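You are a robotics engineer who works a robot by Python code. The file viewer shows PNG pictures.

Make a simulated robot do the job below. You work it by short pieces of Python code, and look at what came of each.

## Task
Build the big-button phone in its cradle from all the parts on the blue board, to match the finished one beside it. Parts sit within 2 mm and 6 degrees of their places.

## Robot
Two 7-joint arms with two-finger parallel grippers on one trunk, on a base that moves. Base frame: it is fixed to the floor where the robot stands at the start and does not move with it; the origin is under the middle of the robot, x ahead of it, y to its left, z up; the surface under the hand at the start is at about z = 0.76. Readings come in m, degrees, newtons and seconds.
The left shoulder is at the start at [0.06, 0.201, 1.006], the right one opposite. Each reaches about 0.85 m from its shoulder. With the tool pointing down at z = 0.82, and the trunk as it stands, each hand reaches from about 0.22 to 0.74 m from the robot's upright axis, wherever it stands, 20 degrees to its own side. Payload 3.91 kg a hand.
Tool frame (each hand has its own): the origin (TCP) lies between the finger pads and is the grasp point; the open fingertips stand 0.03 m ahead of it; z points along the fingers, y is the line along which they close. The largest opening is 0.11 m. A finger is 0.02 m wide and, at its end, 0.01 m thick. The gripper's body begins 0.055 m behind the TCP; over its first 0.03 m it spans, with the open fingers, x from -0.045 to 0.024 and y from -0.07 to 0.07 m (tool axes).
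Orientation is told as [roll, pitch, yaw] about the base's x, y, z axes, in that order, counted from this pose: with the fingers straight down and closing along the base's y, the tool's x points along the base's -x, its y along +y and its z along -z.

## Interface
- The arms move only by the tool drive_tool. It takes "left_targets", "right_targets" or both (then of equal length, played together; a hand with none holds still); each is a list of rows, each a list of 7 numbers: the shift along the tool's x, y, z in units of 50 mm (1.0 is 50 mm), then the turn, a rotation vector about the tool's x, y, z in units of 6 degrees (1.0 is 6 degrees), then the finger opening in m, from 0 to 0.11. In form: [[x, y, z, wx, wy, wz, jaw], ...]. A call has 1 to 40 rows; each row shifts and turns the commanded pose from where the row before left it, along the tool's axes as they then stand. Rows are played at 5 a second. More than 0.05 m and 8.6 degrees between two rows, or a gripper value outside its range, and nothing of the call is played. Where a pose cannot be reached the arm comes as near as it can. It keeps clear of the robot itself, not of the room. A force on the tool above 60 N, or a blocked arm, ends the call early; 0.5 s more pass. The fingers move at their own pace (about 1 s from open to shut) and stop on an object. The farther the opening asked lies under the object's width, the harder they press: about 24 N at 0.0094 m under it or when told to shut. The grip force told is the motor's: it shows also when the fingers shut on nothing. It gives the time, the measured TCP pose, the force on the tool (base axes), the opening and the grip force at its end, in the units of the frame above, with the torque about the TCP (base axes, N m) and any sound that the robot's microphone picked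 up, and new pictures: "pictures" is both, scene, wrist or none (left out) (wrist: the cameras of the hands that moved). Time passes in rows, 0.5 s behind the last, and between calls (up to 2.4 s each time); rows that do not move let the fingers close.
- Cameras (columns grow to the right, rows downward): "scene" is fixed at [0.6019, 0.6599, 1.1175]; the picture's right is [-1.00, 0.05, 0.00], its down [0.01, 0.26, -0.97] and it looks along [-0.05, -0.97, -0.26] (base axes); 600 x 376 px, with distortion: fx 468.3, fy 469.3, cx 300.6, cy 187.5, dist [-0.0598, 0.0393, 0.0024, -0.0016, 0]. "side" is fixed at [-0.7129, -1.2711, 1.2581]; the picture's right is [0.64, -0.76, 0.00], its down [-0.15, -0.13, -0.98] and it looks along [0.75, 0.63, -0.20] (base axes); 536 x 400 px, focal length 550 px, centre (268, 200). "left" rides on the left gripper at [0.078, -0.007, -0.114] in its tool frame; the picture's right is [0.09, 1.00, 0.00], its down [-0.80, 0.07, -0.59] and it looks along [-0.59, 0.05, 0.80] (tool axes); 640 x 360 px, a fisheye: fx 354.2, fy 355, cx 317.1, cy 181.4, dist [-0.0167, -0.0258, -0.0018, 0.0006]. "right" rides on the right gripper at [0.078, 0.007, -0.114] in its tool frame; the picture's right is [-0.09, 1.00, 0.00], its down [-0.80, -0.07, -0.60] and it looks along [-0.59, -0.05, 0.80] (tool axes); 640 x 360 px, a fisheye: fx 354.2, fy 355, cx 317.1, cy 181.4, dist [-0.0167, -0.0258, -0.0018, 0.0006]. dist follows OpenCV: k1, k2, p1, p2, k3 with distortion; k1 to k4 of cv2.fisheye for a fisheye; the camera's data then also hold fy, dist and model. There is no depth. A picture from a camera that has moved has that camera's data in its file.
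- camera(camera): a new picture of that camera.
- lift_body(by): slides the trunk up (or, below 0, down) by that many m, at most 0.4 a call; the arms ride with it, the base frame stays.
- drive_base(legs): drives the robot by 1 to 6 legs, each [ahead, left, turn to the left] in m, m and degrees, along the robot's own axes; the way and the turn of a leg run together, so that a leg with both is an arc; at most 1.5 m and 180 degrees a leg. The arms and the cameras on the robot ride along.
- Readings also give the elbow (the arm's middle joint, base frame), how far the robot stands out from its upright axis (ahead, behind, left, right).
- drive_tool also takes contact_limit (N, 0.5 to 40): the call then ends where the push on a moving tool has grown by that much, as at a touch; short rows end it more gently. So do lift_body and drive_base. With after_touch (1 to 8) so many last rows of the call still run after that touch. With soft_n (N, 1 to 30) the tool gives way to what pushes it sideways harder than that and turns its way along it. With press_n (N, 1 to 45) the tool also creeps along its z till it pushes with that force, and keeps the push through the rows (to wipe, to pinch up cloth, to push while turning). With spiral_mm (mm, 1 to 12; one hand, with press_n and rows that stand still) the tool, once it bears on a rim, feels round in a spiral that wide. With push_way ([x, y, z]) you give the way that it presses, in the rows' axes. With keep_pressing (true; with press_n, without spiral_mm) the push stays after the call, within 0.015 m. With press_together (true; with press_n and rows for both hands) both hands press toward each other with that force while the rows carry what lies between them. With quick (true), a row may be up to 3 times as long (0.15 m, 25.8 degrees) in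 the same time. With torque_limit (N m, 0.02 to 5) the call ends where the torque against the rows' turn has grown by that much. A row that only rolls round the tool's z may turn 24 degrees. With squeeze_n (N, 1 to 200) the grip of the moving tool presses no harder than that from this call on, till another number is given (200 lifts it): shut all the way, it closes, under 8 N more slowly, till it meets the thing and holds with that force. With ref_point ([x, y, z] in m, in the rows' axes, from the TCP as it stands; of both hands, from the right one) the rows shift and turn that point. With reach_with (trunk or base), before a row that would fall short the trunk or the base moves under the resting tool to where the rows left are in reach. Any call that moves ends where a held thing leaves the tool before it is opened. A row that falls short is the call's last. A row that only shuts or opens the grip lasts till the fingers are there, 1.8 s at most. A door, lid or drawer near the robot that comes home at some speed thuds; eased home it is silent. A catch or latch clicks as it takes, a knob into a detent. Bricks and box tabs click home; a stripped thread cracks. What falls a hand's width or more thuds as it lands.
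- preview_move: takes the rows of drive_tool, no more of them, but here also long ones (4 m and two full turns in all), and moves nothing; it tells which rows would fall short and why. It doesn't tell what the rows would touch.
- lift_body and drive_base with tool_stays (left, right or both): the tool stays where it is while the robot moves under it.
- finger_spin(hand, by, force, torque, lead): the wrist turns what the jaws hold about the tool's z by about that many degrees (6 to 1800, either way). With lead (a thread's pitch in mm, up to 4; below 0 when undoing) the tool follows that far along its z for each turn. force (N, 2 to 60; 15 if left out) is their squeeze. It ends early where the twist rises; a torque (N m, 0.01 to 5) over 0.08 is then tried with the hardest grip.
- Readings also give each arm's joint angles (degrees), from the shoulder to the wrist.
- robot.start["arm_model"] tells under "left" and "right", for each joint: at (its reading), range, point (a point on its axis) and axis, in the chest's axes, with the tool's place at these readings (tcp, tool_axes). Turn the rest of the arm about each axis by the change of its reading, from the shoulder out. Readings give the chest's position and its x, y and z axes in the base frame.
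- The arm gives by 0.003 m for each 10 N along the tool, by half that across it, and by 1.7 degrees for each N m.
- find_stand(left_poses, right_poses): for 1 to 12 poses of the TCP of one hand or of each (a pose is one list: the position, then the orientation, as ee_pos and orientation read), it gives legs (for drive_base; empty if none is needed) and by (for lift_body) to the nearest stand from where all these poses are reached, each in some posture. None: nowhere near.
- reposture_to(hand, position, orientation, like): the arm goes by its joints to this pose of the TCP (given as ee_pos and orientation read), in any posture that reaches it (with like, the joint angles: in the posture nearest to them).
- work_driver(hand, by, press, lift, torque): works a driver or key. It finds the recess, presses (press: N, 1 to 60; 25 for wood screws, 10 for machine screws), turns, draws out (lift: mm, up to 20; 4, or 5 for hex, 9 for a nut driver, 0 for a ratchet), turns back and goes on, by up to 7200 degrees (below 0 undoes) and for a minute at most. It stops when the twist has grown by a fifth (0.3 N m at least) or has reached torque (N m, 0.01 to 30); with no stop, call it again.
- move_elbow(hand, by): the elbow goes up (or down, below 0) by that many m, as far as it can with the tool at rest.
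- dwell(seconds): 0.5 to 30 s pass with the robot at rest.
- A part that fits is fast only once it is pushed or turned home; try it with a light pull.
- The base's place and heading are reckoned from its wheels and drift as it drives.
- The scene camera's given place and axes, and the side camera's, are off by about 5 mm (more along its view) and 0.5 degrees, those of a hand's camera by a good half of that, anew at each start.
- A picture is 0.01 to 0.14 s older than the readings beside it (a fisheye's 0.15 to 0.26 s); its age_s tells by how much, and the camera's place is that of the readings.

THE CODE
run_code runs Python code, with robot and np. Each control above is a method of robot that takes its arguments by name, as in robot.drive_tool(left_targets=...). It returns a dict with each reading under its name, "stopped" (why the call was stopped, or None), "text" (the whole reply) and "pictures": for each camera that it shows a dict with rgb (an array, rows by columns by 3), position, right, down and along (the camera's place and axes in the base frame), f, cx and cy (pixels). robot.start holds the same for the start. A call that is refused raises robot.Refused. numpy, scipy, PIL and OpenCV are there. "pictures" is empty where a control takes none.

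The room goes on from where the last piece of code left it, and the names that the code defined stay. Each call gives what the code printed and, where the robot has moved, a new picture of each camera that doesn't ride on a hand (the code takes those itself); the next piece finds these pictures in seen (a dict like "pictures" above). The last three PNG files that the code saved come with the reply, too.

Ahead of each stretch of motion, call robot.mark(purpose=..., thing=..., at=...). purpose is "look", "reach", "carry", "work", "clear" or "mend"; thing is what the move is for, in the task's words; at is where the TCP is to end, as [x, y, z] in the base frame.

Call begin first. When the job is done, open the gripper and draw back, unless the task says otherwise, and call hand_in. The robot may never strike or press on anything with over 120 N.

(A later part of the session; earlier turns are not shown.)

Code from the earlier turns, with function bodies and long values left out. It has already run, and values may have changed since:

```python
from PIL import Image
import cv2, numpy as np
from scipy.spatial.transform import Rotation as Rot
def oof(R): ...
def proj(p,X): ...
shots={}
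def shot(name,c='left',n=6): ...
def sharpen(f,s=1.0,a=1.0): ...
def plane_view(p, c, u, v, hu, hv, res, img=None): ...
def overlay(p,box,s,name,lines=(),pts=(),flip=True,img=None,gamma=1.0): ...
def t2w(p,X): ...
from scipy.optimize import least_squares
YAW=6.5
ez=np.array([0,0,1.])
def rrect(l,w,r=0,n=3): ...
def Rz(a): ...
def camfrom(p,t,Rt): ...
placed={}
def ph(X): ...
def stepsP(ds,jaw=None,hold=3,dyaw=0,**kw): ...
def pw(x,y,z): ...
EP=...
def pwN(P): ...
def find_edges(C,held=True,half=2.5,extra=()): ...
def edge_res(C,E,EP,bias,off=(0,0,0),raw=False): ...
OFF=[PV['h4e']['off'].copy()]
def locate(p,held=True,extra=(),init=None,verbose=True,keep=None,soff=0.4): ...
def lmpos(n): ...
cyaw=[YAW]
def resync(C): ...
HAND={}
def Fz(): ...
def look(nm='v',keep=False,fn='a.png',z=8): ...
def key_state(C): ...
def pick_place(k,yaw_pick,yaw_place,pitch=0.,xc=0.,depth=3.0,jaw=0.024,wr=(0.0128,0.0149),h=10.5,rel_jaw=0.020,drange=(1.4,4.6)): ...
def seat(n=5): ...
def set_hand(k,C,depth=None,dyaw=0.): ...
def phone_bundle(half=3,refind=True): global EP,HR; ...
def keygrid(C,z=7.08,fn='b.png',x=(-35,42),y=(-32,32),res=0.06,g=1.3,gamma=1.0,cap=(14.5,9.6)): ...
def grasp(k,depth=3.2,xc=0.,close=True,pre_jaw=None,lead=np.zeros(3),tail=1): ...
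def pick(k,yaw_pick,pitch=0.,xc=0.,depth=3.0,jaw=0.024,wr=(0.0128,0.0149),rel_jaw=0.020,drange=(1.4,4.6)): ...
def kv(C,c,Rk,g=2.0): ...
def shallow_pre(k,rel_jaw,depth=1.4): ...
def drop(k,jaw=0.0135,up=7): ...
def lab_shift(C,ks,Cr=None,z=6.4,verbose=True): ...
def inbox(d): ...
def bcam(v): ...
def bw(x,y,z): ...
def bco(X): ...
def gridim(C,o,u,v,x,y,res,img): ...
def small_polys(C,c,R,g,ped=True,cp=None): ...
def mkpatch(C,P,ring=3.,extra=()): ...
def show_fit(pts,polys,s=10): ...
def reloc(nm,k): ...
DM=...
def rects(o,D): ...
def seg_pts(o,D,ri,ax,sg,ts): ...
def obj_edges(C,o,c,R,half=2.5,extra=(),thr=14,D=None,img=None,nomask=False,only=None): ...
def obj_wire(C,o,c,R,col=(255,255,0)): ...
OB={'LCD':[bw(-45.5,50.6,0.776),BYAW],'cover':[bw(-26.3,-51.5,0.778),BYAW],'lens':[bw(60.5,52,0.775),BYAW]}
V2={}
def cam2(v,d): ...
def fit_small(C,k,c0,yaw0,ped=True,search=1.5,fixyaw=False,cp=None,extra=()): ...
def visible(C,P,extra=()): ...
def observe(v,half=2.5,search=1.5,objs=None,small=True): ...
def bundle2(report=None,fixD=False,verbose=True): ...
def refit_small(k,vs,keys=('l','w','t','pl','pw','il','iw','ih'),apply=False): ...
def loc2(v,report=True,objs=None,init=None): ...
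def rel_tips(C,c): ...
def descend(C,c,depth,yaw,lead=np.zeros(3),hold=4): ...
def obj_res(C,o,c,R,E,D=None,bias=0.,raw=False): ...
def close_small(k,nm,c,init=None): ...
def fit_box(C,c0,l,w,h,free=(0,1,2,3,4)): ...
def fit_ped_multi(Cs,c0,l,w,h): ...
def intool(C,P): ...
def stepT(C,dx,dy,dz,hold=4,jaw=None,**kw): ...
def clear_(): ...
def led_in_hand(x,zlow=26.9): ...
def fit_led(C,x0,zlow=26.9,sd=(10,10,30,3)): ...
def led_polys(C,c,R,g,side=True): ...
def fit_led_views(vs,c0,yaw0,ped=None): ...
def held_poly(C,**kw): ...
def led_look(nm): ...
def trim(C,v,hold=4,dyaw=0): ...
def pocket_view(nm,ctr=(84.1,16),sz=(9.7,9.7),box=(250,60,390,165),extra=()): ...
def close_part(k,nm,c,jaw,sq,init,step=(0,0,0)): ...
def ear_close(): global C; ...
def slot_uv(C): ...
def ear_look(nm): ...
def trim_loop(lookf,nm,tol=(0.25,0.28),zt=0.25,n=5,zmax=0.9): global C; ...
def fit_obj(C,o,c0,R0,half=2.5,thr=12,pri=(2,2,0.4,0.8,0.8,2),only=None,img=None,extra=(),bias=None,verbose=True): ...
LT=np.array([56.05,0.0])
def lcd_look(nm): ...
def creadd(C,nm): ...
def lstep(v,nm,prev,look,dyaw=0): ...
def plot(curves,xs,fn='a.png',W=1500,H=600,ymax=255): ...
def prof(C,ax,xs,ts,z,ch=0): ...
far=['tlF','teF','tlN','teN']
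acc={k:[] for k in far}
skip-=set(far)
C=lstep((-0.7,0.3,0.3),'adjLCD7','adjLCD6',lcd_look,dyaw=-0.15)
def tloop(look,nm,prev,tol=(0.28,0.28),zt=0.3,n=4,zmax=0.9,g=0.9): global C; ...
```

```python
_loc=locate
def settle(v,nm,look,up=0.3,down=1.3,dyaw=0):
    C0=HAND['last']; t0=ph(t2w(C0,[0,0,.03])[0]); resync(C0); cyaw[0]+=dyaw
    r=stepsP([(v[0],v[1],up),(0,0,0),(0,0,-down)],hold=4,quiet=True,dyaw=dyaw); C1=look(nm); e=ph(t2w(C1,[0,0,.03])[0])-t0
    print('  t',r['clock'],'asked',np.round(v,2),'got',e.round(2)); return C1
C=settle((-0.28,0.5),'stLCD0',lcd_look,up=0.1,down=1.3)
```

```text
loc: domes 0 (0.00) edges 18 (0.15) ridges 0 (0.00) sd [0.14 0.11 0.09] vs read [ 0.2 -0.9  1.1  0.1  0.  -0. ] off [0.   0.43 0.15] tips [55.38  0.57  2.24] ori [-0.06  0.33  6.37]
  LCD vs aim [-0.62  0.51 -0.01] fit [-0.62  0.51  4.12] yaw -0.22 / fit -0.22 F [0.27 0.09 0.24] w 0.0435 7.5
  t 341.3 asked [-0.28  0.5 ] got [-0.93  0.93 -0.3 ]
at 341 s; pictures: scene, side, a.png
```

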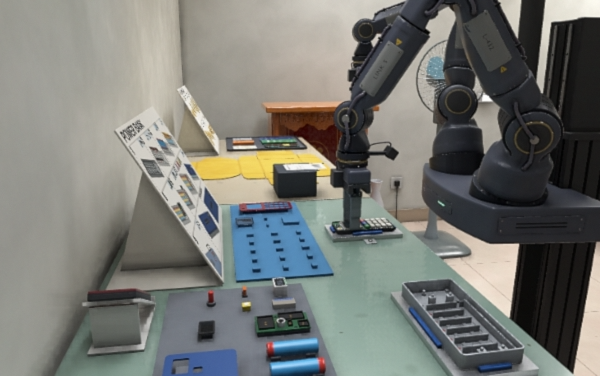

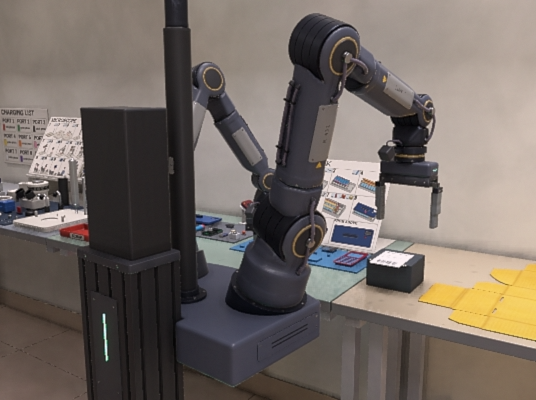

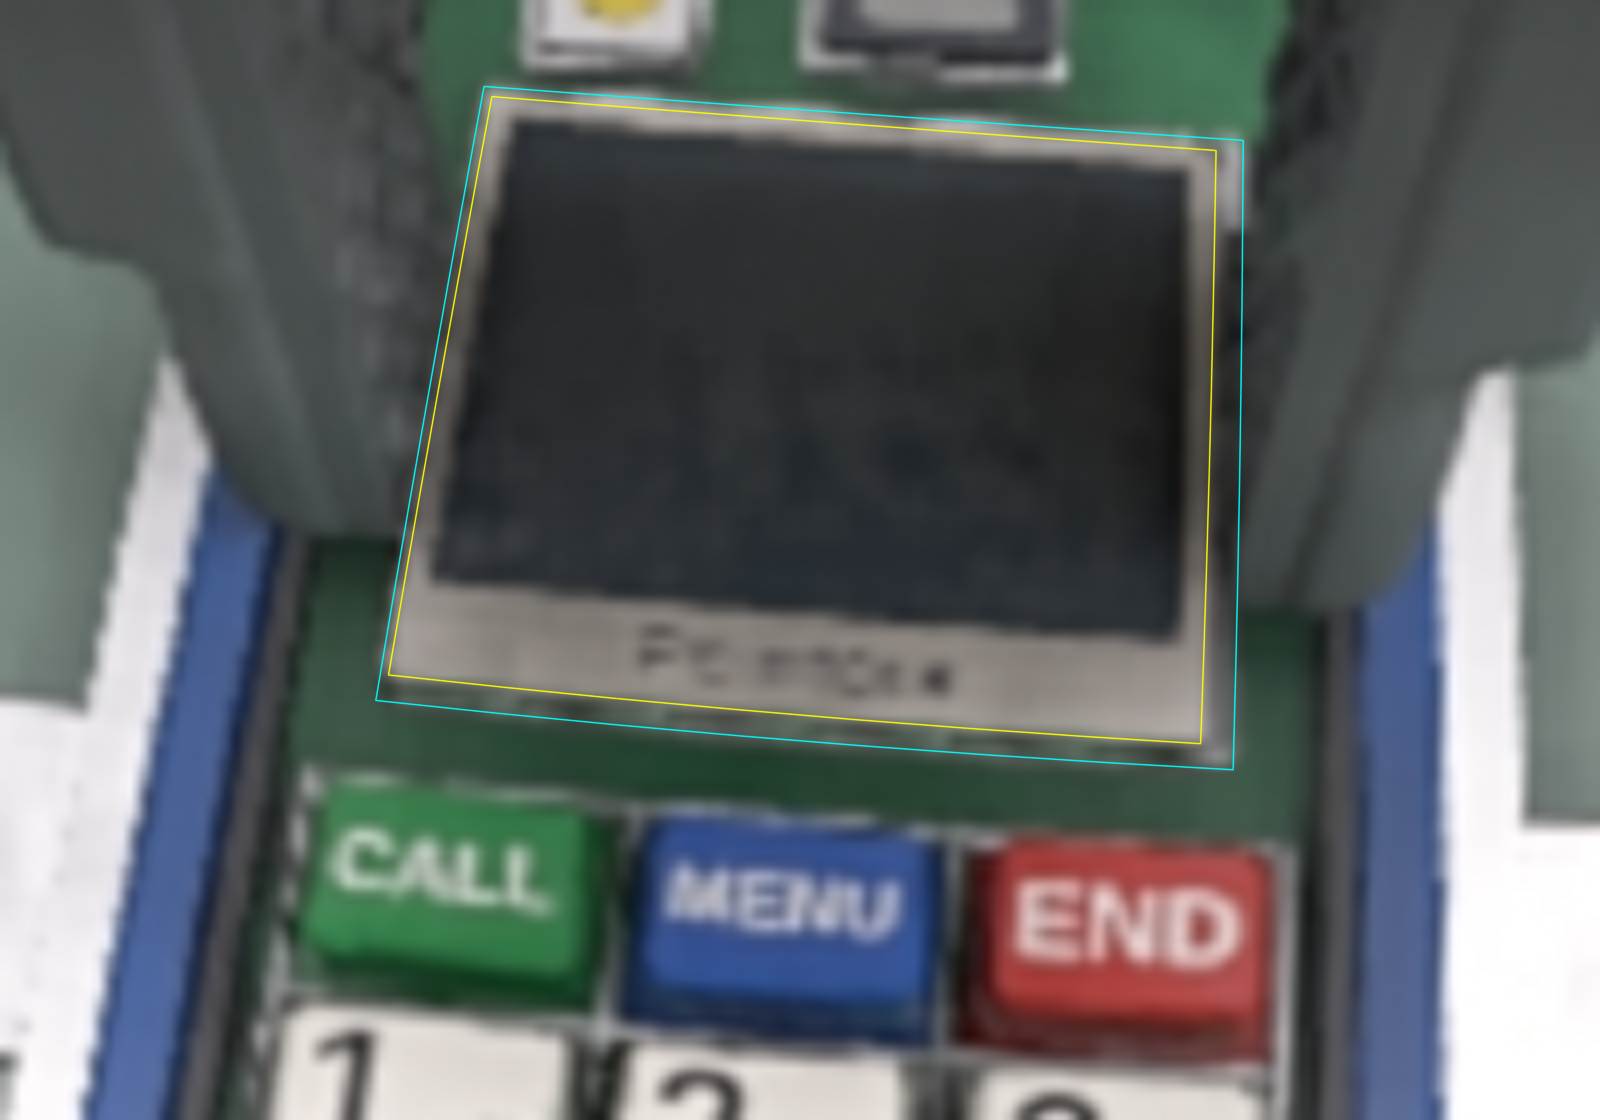

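```python
C=settle((0.18,-0.45),'stLCD1',lcd_look,up=0.5,down=1.5,dyaw=0.1)
```

```text
loc: domes 0 (0.00) edges 18 (0.21) ridges 0 (0.00) sd [0.14 0.11 0.09] vs read [ 0.2 -1.   1.2  0.1  0.   0. ] off [-0.02  0.4   0.17] tips [55.54  0.42  2.04] ori [-0.05  0.34  6.4 ]
  LCD vs aim [-0.46  0.37 -0.21] fit [-0.46  0.37  3.92] yaw -0.19 / fit -0.19 F [-0.9  -0.79  2.65] w 0.0435 6.6
  t 342.8 asked [ 0.18 -0.45] got [ 0.16 -0.14 -0.2 ]
at 343 s; pictures: scene, side, a.png
```

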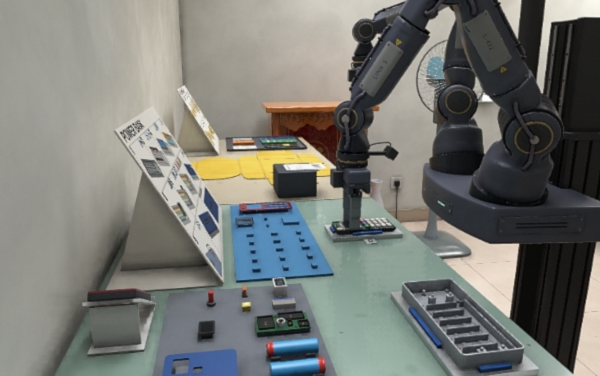

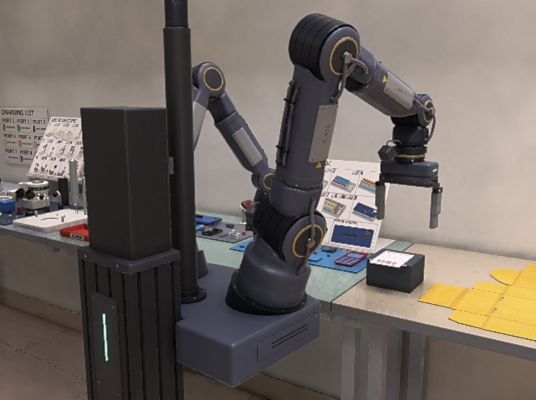

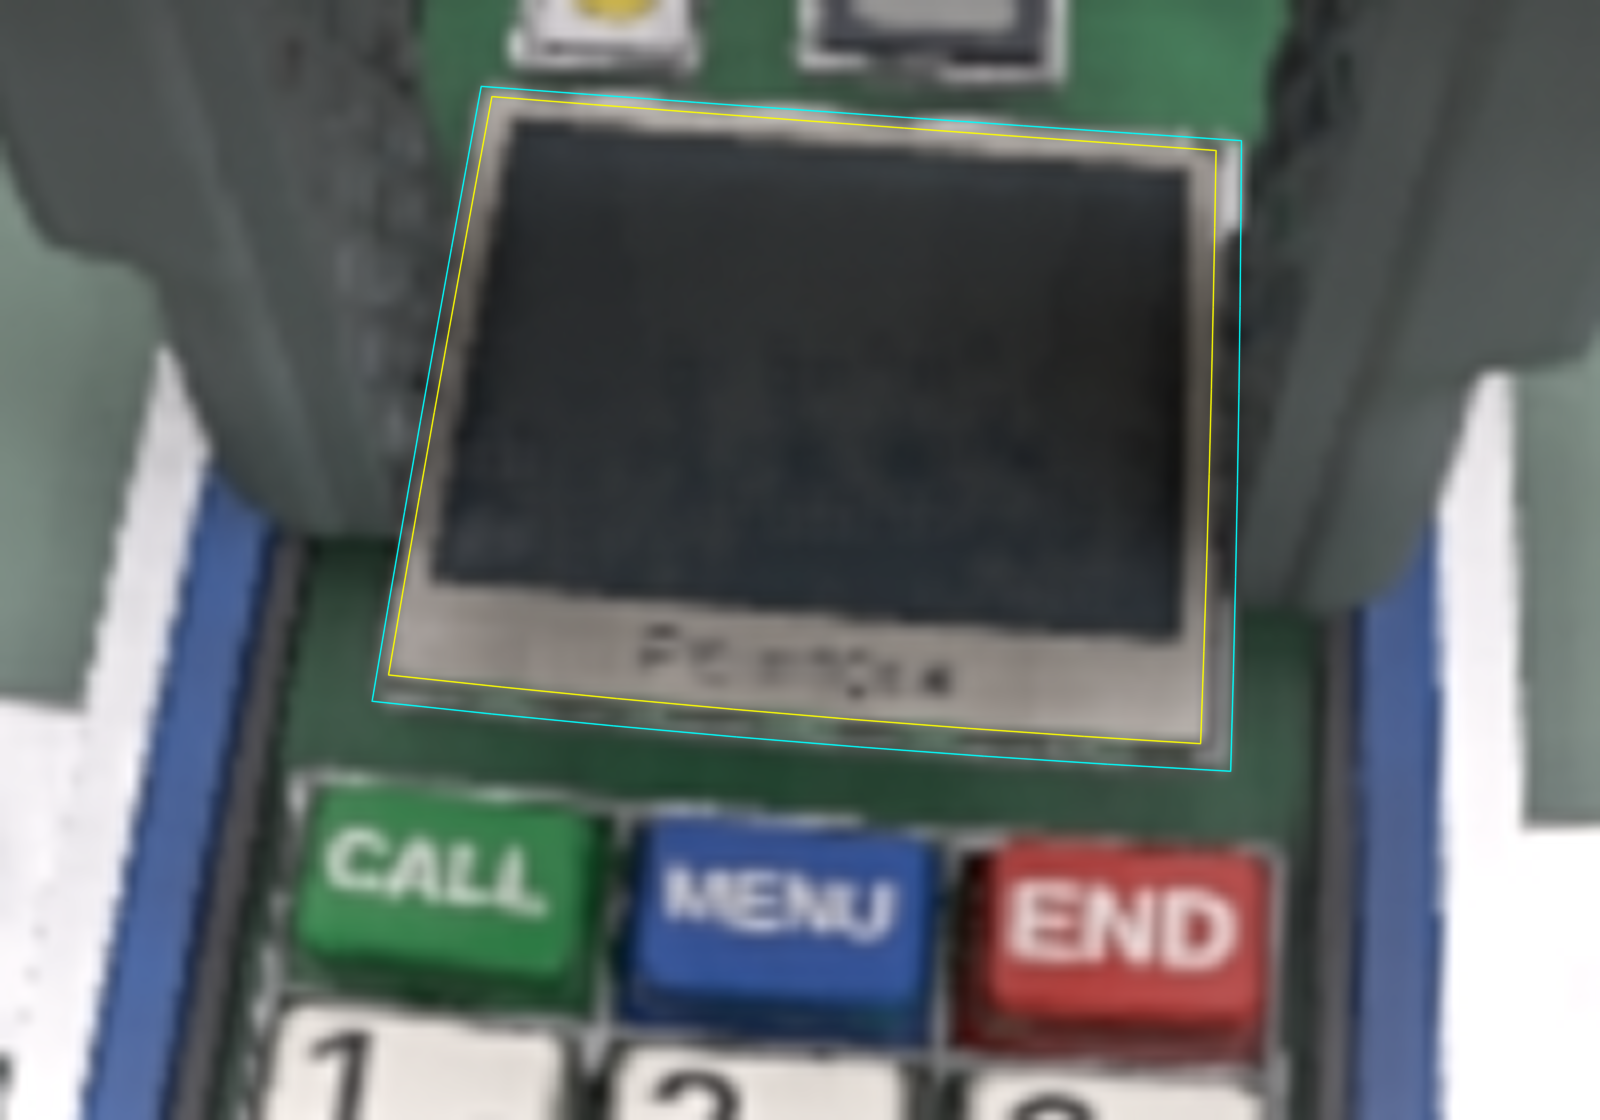

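```python
C=settle((0.3,-0.42),'stLCD2',lcd_look,up=1.4,down=1.4,dyaw=0.1)
```

```text
loc: domes 0 (0.00) edges 18 (0.25) ridges 0 (0.00) sd [0.15 0.11 0.09] vs read [ 1.1 -0.9  0.4  0.   0.1  0. ] off [0.19 0.61 0.18] tips [55.38  0.26  2.15] ori [-0.08  0.31  6.41]
  LCD vs aim [-0.63  0.21 -0.1 ] fit [-0.63  0.21  4.03] yaw -0.18 / fit -0.18 F [0.81 0.23 1.5 ] w 0.0435 7.4
  t 344.3 asked [ 0.3  -0.42] got [-0.16 -0.16  0.11]
at 344 s; pictures: scene, side, a.png
```

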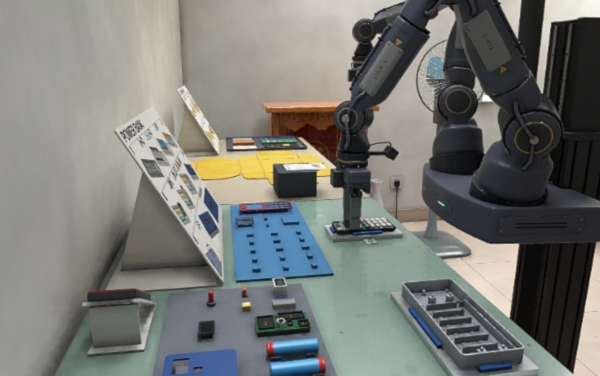

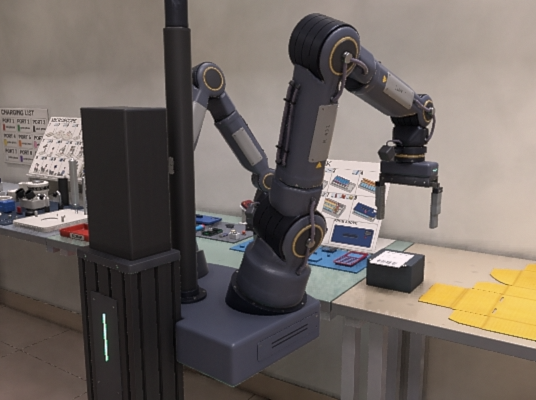

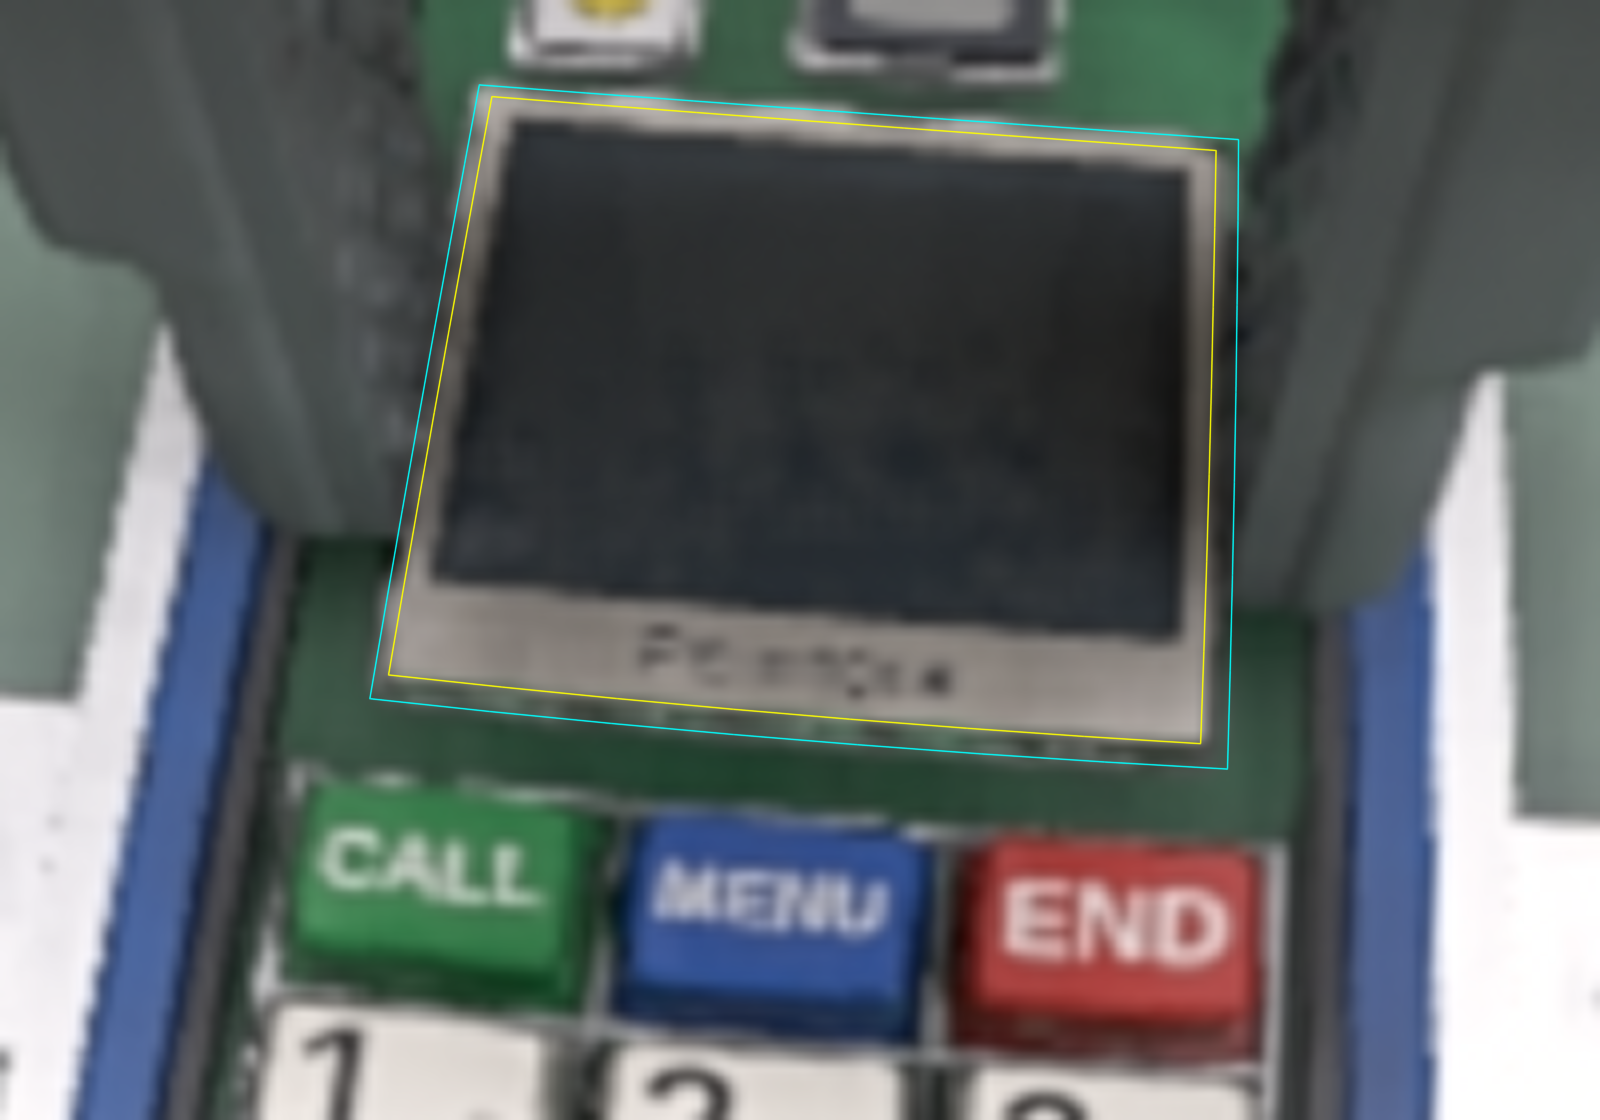

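```python
C=settle((0.65,-0.1),'stLCD3',lcd_look,up=1.3,down=1.5)
```

```text
loc: domes 0 (0.00) edges 19 (0.19) ridges 0 (0.00) sd [0.1  0.1  0.09] vs read [-0.3 -1.4  0.7  0.   0.1  0. ] off [-0.2   0.46  0.16] tips [56.28  0.38  1.93] ori [0.05 0.47 6.4 ]
  LCD vs aim [ 0.28  0.32 -0.32] fit [0.28 0.32 3.8 ] yaw -0.19 / fit -0.19 F [-2.45  0.53  4.74] w 0.0435 6.9
  t 345.8 asked [ 0.65 -0.1 ] got [ 0.9   0.11 -0.22]
at 346 s; pictures: scene, side, a.png
```

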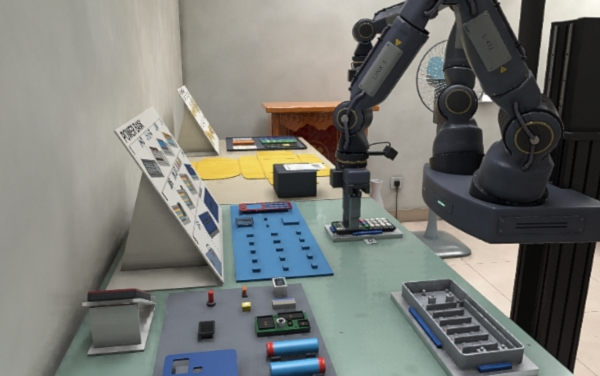

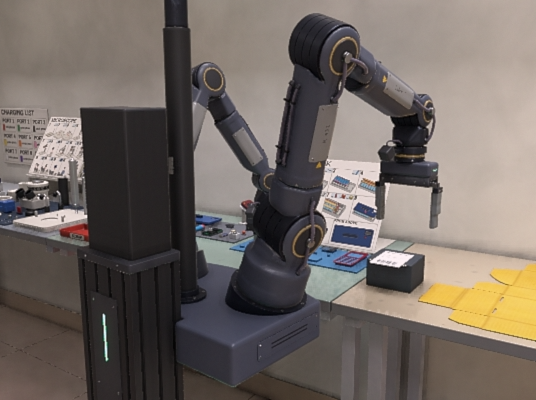

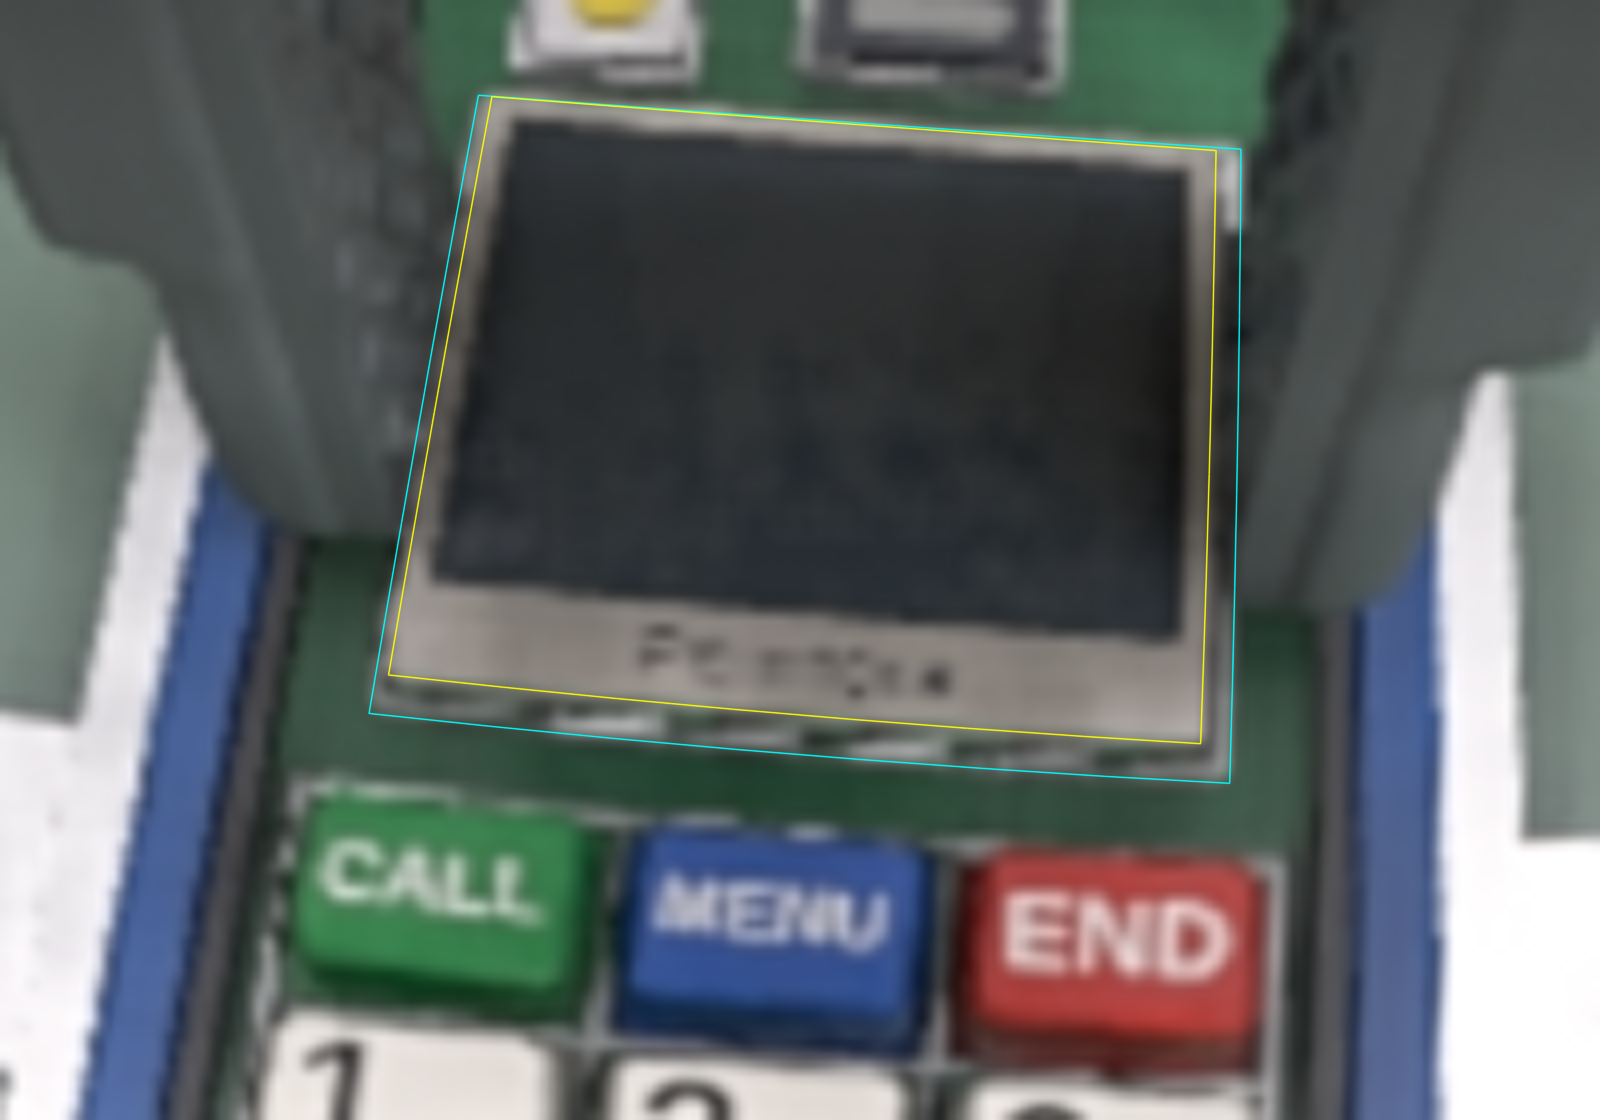

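```python
robot.mark(purpose='clear',thing='display',at=list(pw(*LT,2.25+30)))
resync(C); stepsP([(-0.55,-0.25,0.3),(0,0,0,0.049),(0,0,0,0.049)],hold=3)
C=locate(shot('relLCD',n=12)); HAND['last']=C; print(Fz())
c2,R2=fit_obj(C,'LCD',pw(*LT,2.8),Rz(YAW),pri=(1,1,1.5,3,3,1))
print(ph(c2).round(2),Rot.from_matrix(Rz(-YAW)@R2).as_rotvec(degrees=True).round(2))
o=rrect(40.5,46.5)+LT; o=np.vstack([np.linspace(a,b,8) for a,b in zip(o,np.roll(o,-1,0))])
overlay(C,(220,40,420,180),8,'a.png',[(proj(C,pwN(np.c_[o,np.full(len(o),2.25)])),(0,255,255))],img=C['f32']*1.1,gamma=0.9)
```

```text
t 347.5 stop None pos [0.44, -0.2998, 0.8088] ori [-0.1, 0.0, 6.5] F [-0.5, 0.8, 4.2] w 0.0486 g 0.1 q [-16.9, 38.1, -10.6, 114.5, -24.7, 33.2, 36.4]
    ["left joints allow a turn about the tool's z of: [240.0, -210.0]"]
    err mm [-0.   0.3 -2.3] deg [-0.1  -0.01 -0.28]
  loc: domes 0 (0.00) edges 18 (0.16) ridges 0 (0.00) sd [0.1  0.11 0.09] vs read [ 0.9 -0.4  1.5  0.1  0.1  0. ] off [-0.24  0.4   0.17] tips [56.27 -0.31  1.95] ori [0.01 0.07 6.44]
[-0.33  1.12  4.87]
  fit LCD edges 4 rms 0.67 x [-2.57 -0.16  4.33  1.33 -2.29  0.88] sd [0.21 0.09 0.42 0.92 0.53 0.37]
[53.48 -0.16  7.13] [ 1.33 -2.29  0.88]
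at 348 s; pictures: scene, side, a.png
```

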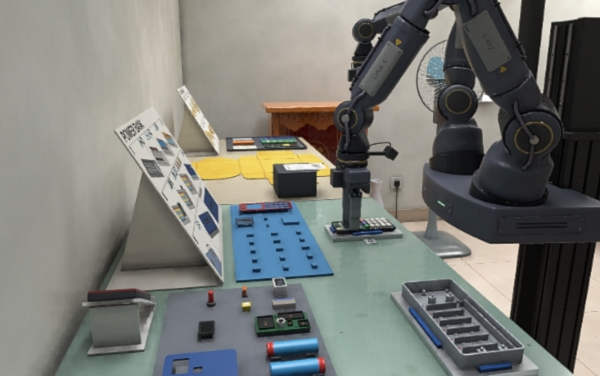

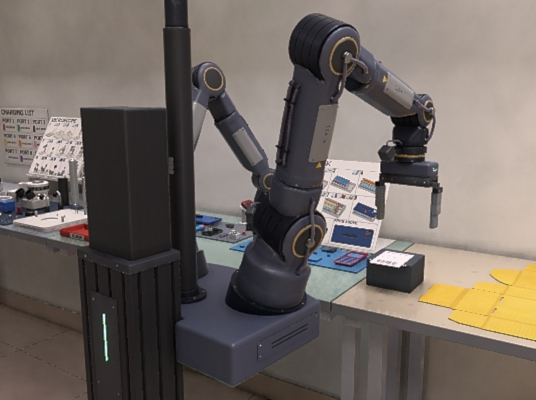

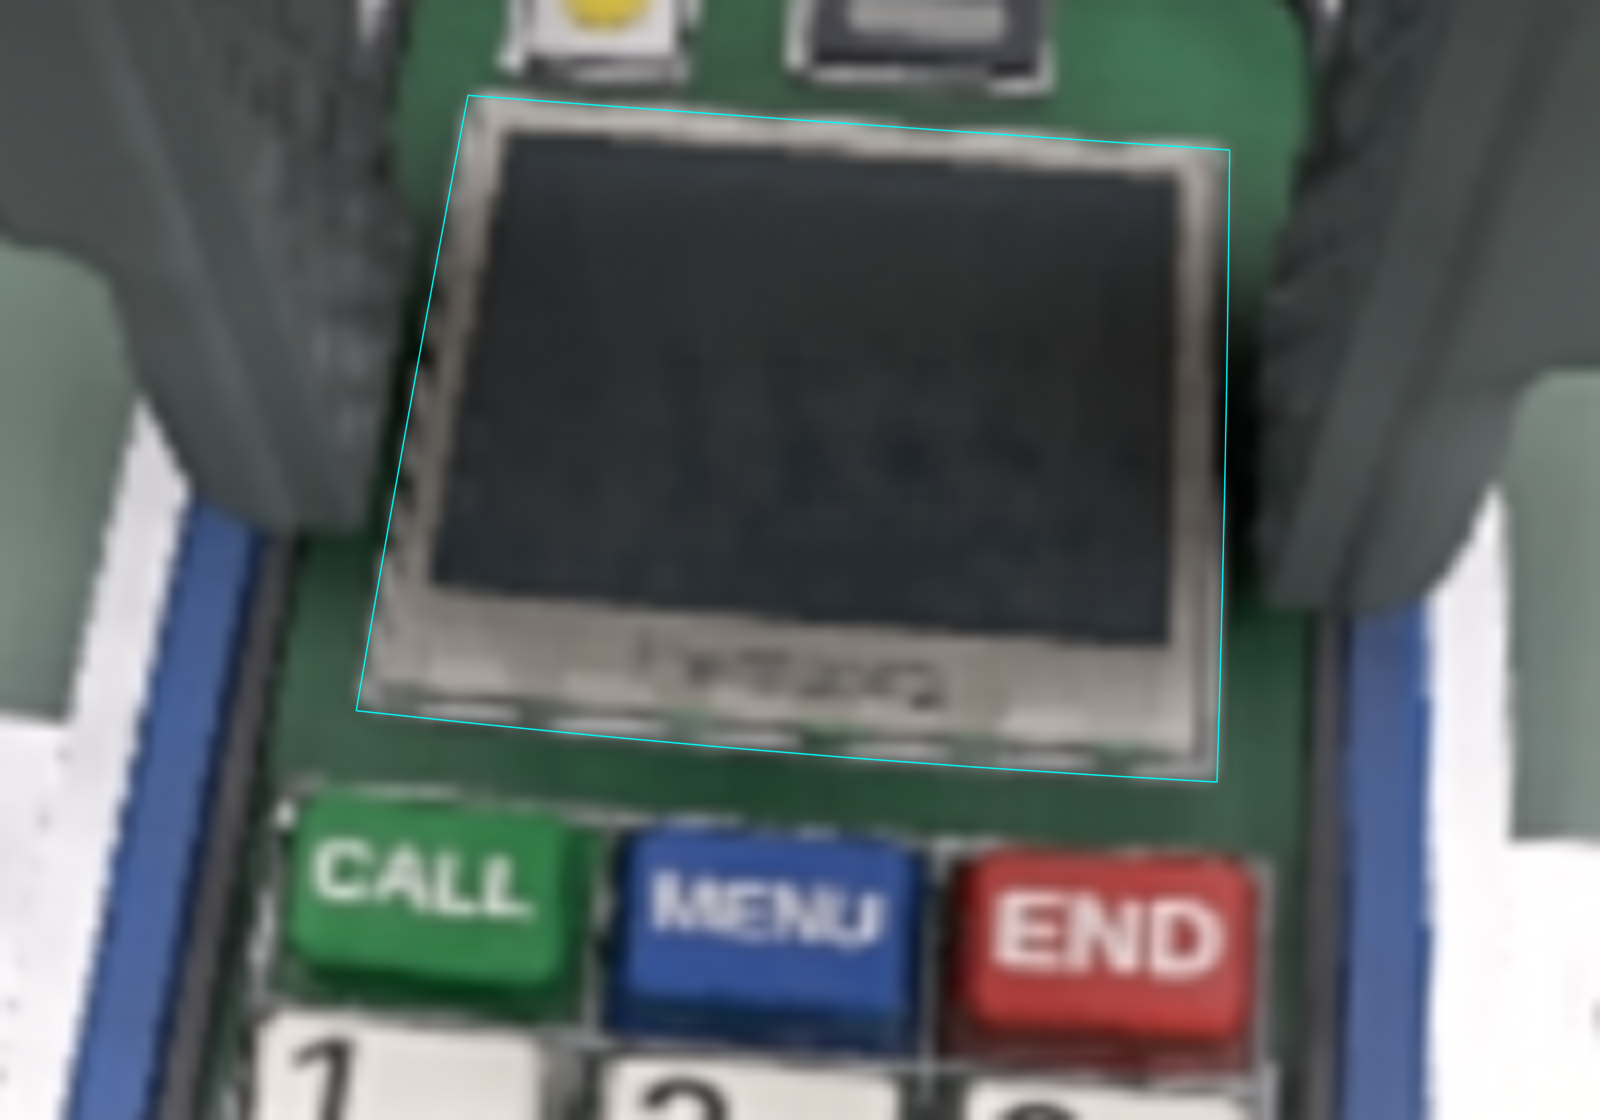

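```python
_rects=rects
def rects(o,D):
    if o=='SCR': return [((D['SCx'],D.get('SCy',0)),D['SCl'],D['SCw'],-1,2.)]
    return _rects(o,D)
# calibrate the screen rectangle from the held shots
vals=[]
for v in ['clLCD','hovLCD','adjLCD4','stLCD3']:
    q=shots[v]; Cx=camfrom(q,*q['tcp']); t,R=Cx['tcp']; c,Rl=t+R@HAND['c'],R@HAND['R']
    E=obj_edges(Cx,'SCR',c,Rl,2.5,thr=12,nomask=True)
    f=lambda a:obj_res(Cx,'SCR',c,Rl@Rz(a[4]),E,dict(DM,SCx=a[0],SCy=a[1],SCl=a[2],SCw=a[3]),0.,True)
    s=least_squares(f,[2.3,0,30,40,0]); vals.append(s.x); print(v,len(E),s.x.round(2),s.fun.std().round(2))
m=np.mean(vals,0); DM.update(SCx=m[0],SCy=m[1],SCl=m[2],SCw=m[3])
for pri in [(1,1,2,0.01,0.01,1),(1,1,2,4,4,1)]:
    c2,R2=fit_obj(C,'SCR',pw(*LT,2.8),Rz(YAW),pri=pri,bias=0.,half=2.0)
    print(ph(c2).round(2),Rot.from_matrix(Rz(-YAW)@R2).as_rotvec(degrees=True).round(2))
```

```text
clLCD 4 [ 2.18 -0.01 30.66 40.89  0.07] 0.19
hovLCD 4 [ 2.18 -0.   30.68 40.91  0.02] 0.19
adjLCD4 4 [ 2.19  0.   30.51 40.93  0.06] 0.2
stLCD3 4 [ 2.23  0.   30.52 40.94  0.13] 0.18
  fit SCR edges 4 rms 0.24 x [ 0.23  0.07  0.13 -0.   -0.   -0.01] sd [0.58 0.26 1.05 0.01 0.01 0.77]
[56.28  0.07  2.93] [-0.   -0.   -0.01]
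  fit SCR edges 4 rms 0.22 x [ 0.26  0.08  0.05 -0.08 -0.35 -0.02] sd [0.61 0.29 1.14 2.51 1.94 0.83]
[56.31  0.08  2.85] [-0.08 -0.35 -0.02]
at 348 s; pictures: none, as the robot has not moved
```

```python
placed['LCD']=1; HAND['k']=None
print([(v,bco(t2w(shots[v],[0,0,.03])[0]).round(0).tolist(),round(oof(shots[v]['tcp'][1])[2])) for v in shots if v.startswith(('pre','cl')) ])
q=shots['model']; print(q.get('cam'),q['position'],q['f32'].shape)
Image.fromarray(cv2.resize(q['rgb'][::-1,::-1],None,fx=2.5,fy=2.5,interpolation=cv2.INTER_CUBIC)).save('a.png')
q=shots['preLCD2']; overlay(q,(50,50,220,230),7,'b.png',img=sharpen(q['f32'],1,.7)*1.4,gamma=0.8)
```

```text
[('pre6', [-51.0, 304.0, 787.0], 5), ('cl6', [-50.0, 308.0, 776.0], 7), ('pre*', [2.0, 176.0, 790.0], 96), ('cl*', [-2.0, 176.0, 776.0], 96), ('pre#', [54.0, 307.0, 786.0], 96), ('cl#', [53.0, 306.0, 777.0], 96), ('pre9', [52.0, 125.0, 792.0], 96), ('cl9', [52.0, 122.0, 780.0], 97), ('pre3', [-50.0, 225.0, 788.0], 96), ('cl3', [-49.0, 224.0, 777.0], 97), ('preEND', [57.0, 218.0, 787.0], 6), ('clEND', [58.0, 219.0, 775.0], 7), ('pre1', [7.0, 307.0, 790.0], 7), ('cl1', [6.0, 306.0, 776.0], 7), ('preCALL', [-55.0, 131.0, 788.0], 6), ('clCALL', [-58.0, 132.0, 776.0], 7), ('pre7', [56.0, 175.0, 791.0], -174), ('cl7', [62.0, 175.0, 781.0], -173), ('pre5', [-3.0, 216.0, 791.0], 6), ('cl5', [-4.0, 220.0, 779.0], 7), ('pre0', [-7.0, 129.0, 793.0], 6), ('cl0', [-5.0, 132.0, 778.0], 7), ('preMENU', [52.0, 257.0, 791.0], 96), ('clMENU', [51.0, 258.0, 778.0], 97), ('pre2', [-49.0, 264.0, 785.0], 96), ('pre2b', [-50.0, 262.0, 777.0], 96), ('cl2', [-50.0, 262.0, 777.0], 96), ('pre8', [3.0, 262.0, 784.0], 96), ('pre8b', [3.0, 262.0, 777.0], 97), ('cl8', [1.0, 261.0, 777.0], 97), ('preLED', [7.0, 30.0, 783.0], 96), ('preLED2',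 [8.0, 30.0, 773.0], 97), ('preLED3', [9.0, 29.0, 775.0], 97), ('clLED', [8.0, 28.0, 776.0], 97), ('preLED4', [8.0, 29.0, 777.0], 97), ('preLED5', [10.0, 30.0, 773.0], 97), ('clLED2', [9.0, 29.0, 776.0], 97), ('preLED6', [11.0, 31.0, 778.0], 97), ('preLED7', [-3.0, 28.0, 778.0], 97), ('preLED8', [-9.0, 33.0, 779.0], 145), ('preLED9', [-8.0, 31.0, 778.0], 145), ('preLED10', [-8.0, 32.0, 769.0], 145), ('preLED11', [-7.0, 33.0, 765.0], 148), ('preLED12', [-6.0, 33.0, 764.0], 148), ('clLED3', [-9.0, 31.0, 765.0], 148), ('clLED4', [-8.0, 33.0, 766.0], 148), ('preEar', [10.0, 73.0, 781.0], 97), ('preEar2', [10.0, 75.0, 774.0], 97), ('preEar3', [9.0, 76.0, 773.0], 97), ('clEar', [9.0, 76.0, 773.0], 97), ('preLCD', [-45.0, 52.0, 784.0], 6), ('preLCD2', [-47.0, 52.0, 772.0], 6), ('clLCD', [-45.0, 53.0, 773.0], 6)]
left [0.6445 0.0209 0.9889] (360, 640, 3)
at 348 s; pictures: a.png, b.png
```

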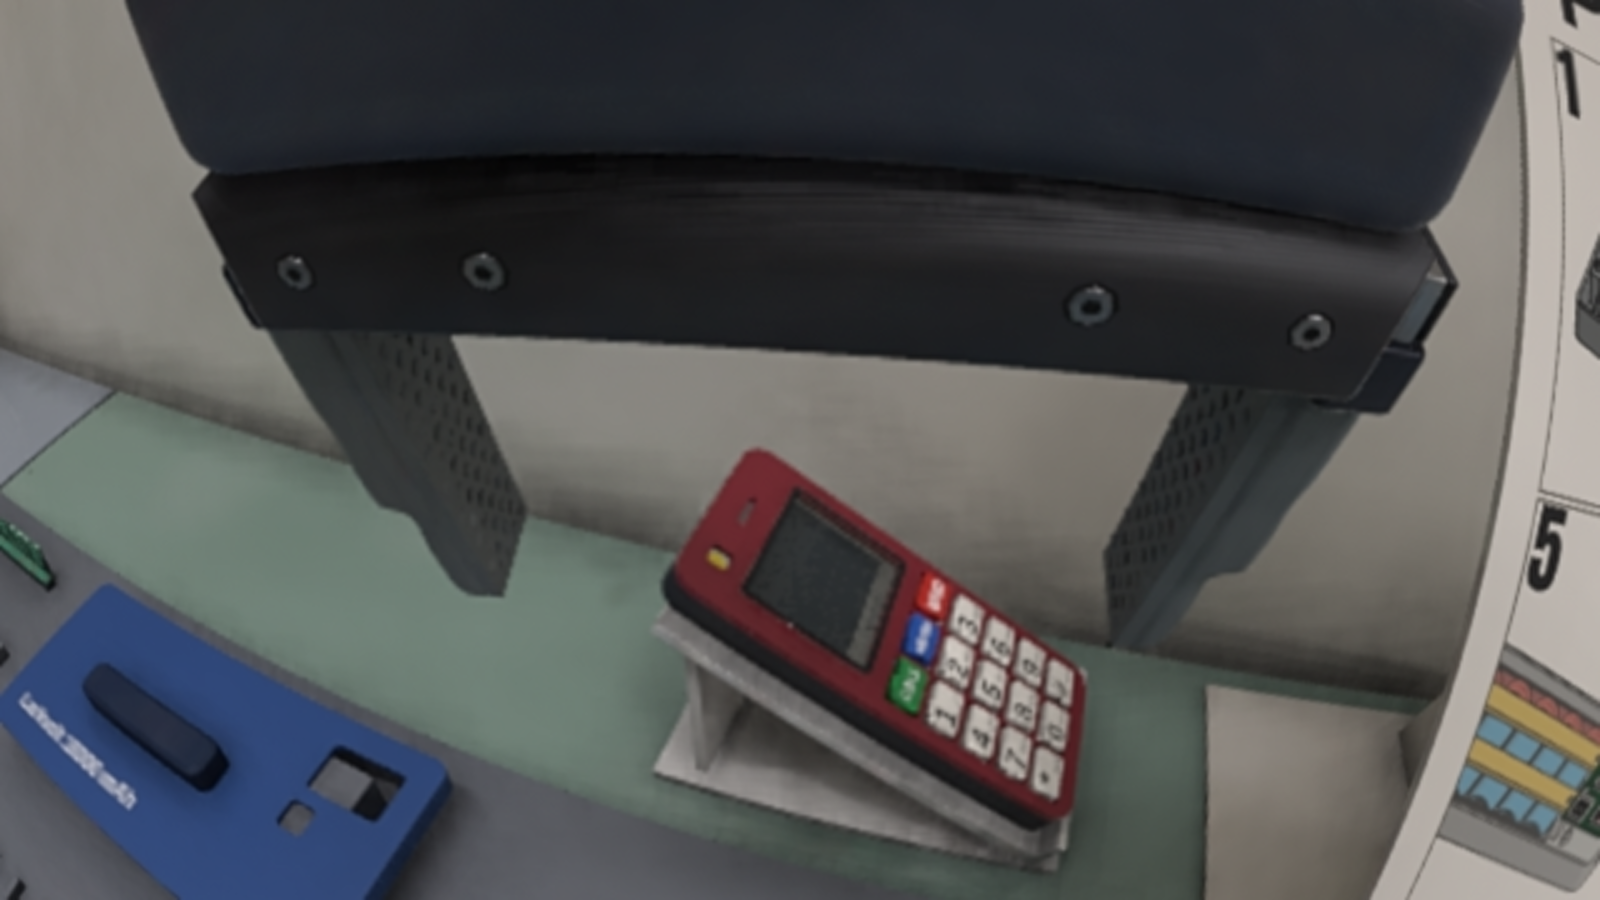

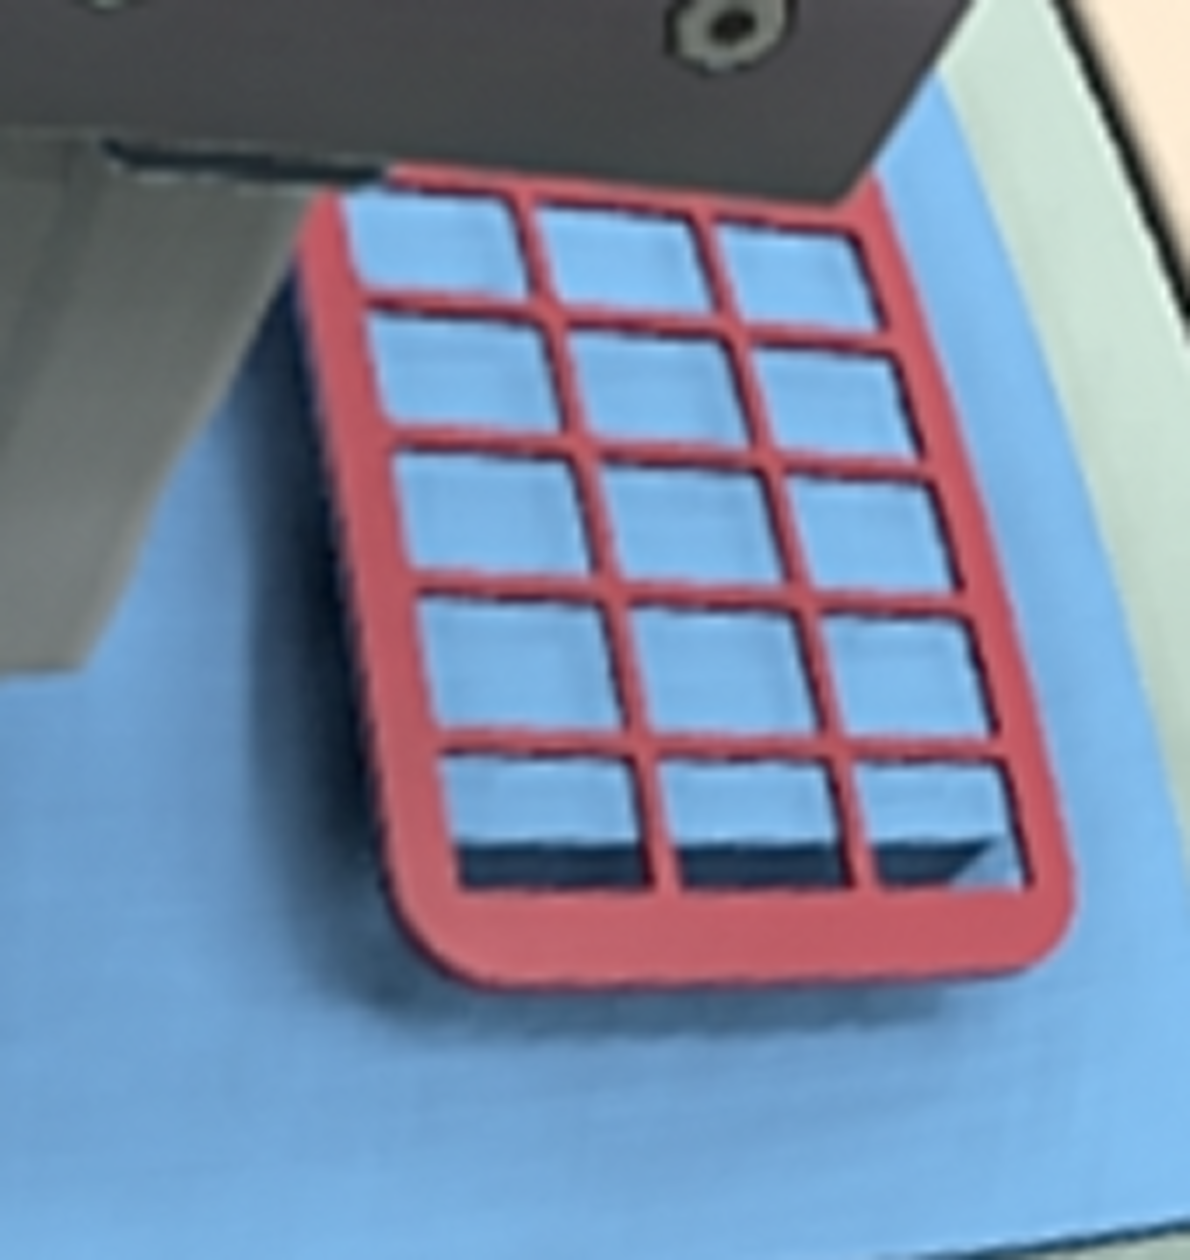

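```python
cc,Rc=OB['cover'][0],Rz(OB['cover'][1]); ims=[]
for v in ['preCALL','clCALL','pre0','cl0','pre5','cl5','cl6','preLCD2','clEND']:
    q=shots[v]; Cx=cam2(v,V2[v]) if v in V2 else q
    o=cc+Rc@np.array([28,29.8,-3])*1e-3
    uv=proj(Cx,[o]); 
    im=plane_view(Cx,o,Rc[:,0],ez,0.075,0.009,0.0001,(255*(np.clip(sharpen(q['f32'],1,.7)*1.5,0,255)/255)**0.7).astype(np.float32)).copy()
    for z in range(-10,5,2):
        r=int((9-3-z)/0.1); cv2.line(im,(0,r),(20,r),(255,255,0),1); cv2.putText(im,str(z),(22,r+4),0,0.4,(255,255,0),1)
    cv2.putText(im,v+str(uv.round())+str(v in V2),(60,15),0,0.5,(255,255,0),1); ims.append(im[:180,:1500])
Image.fromarray(np.vstack(ims)).save('a.png')
```

```text
at 348 s; pictures: a.png
```

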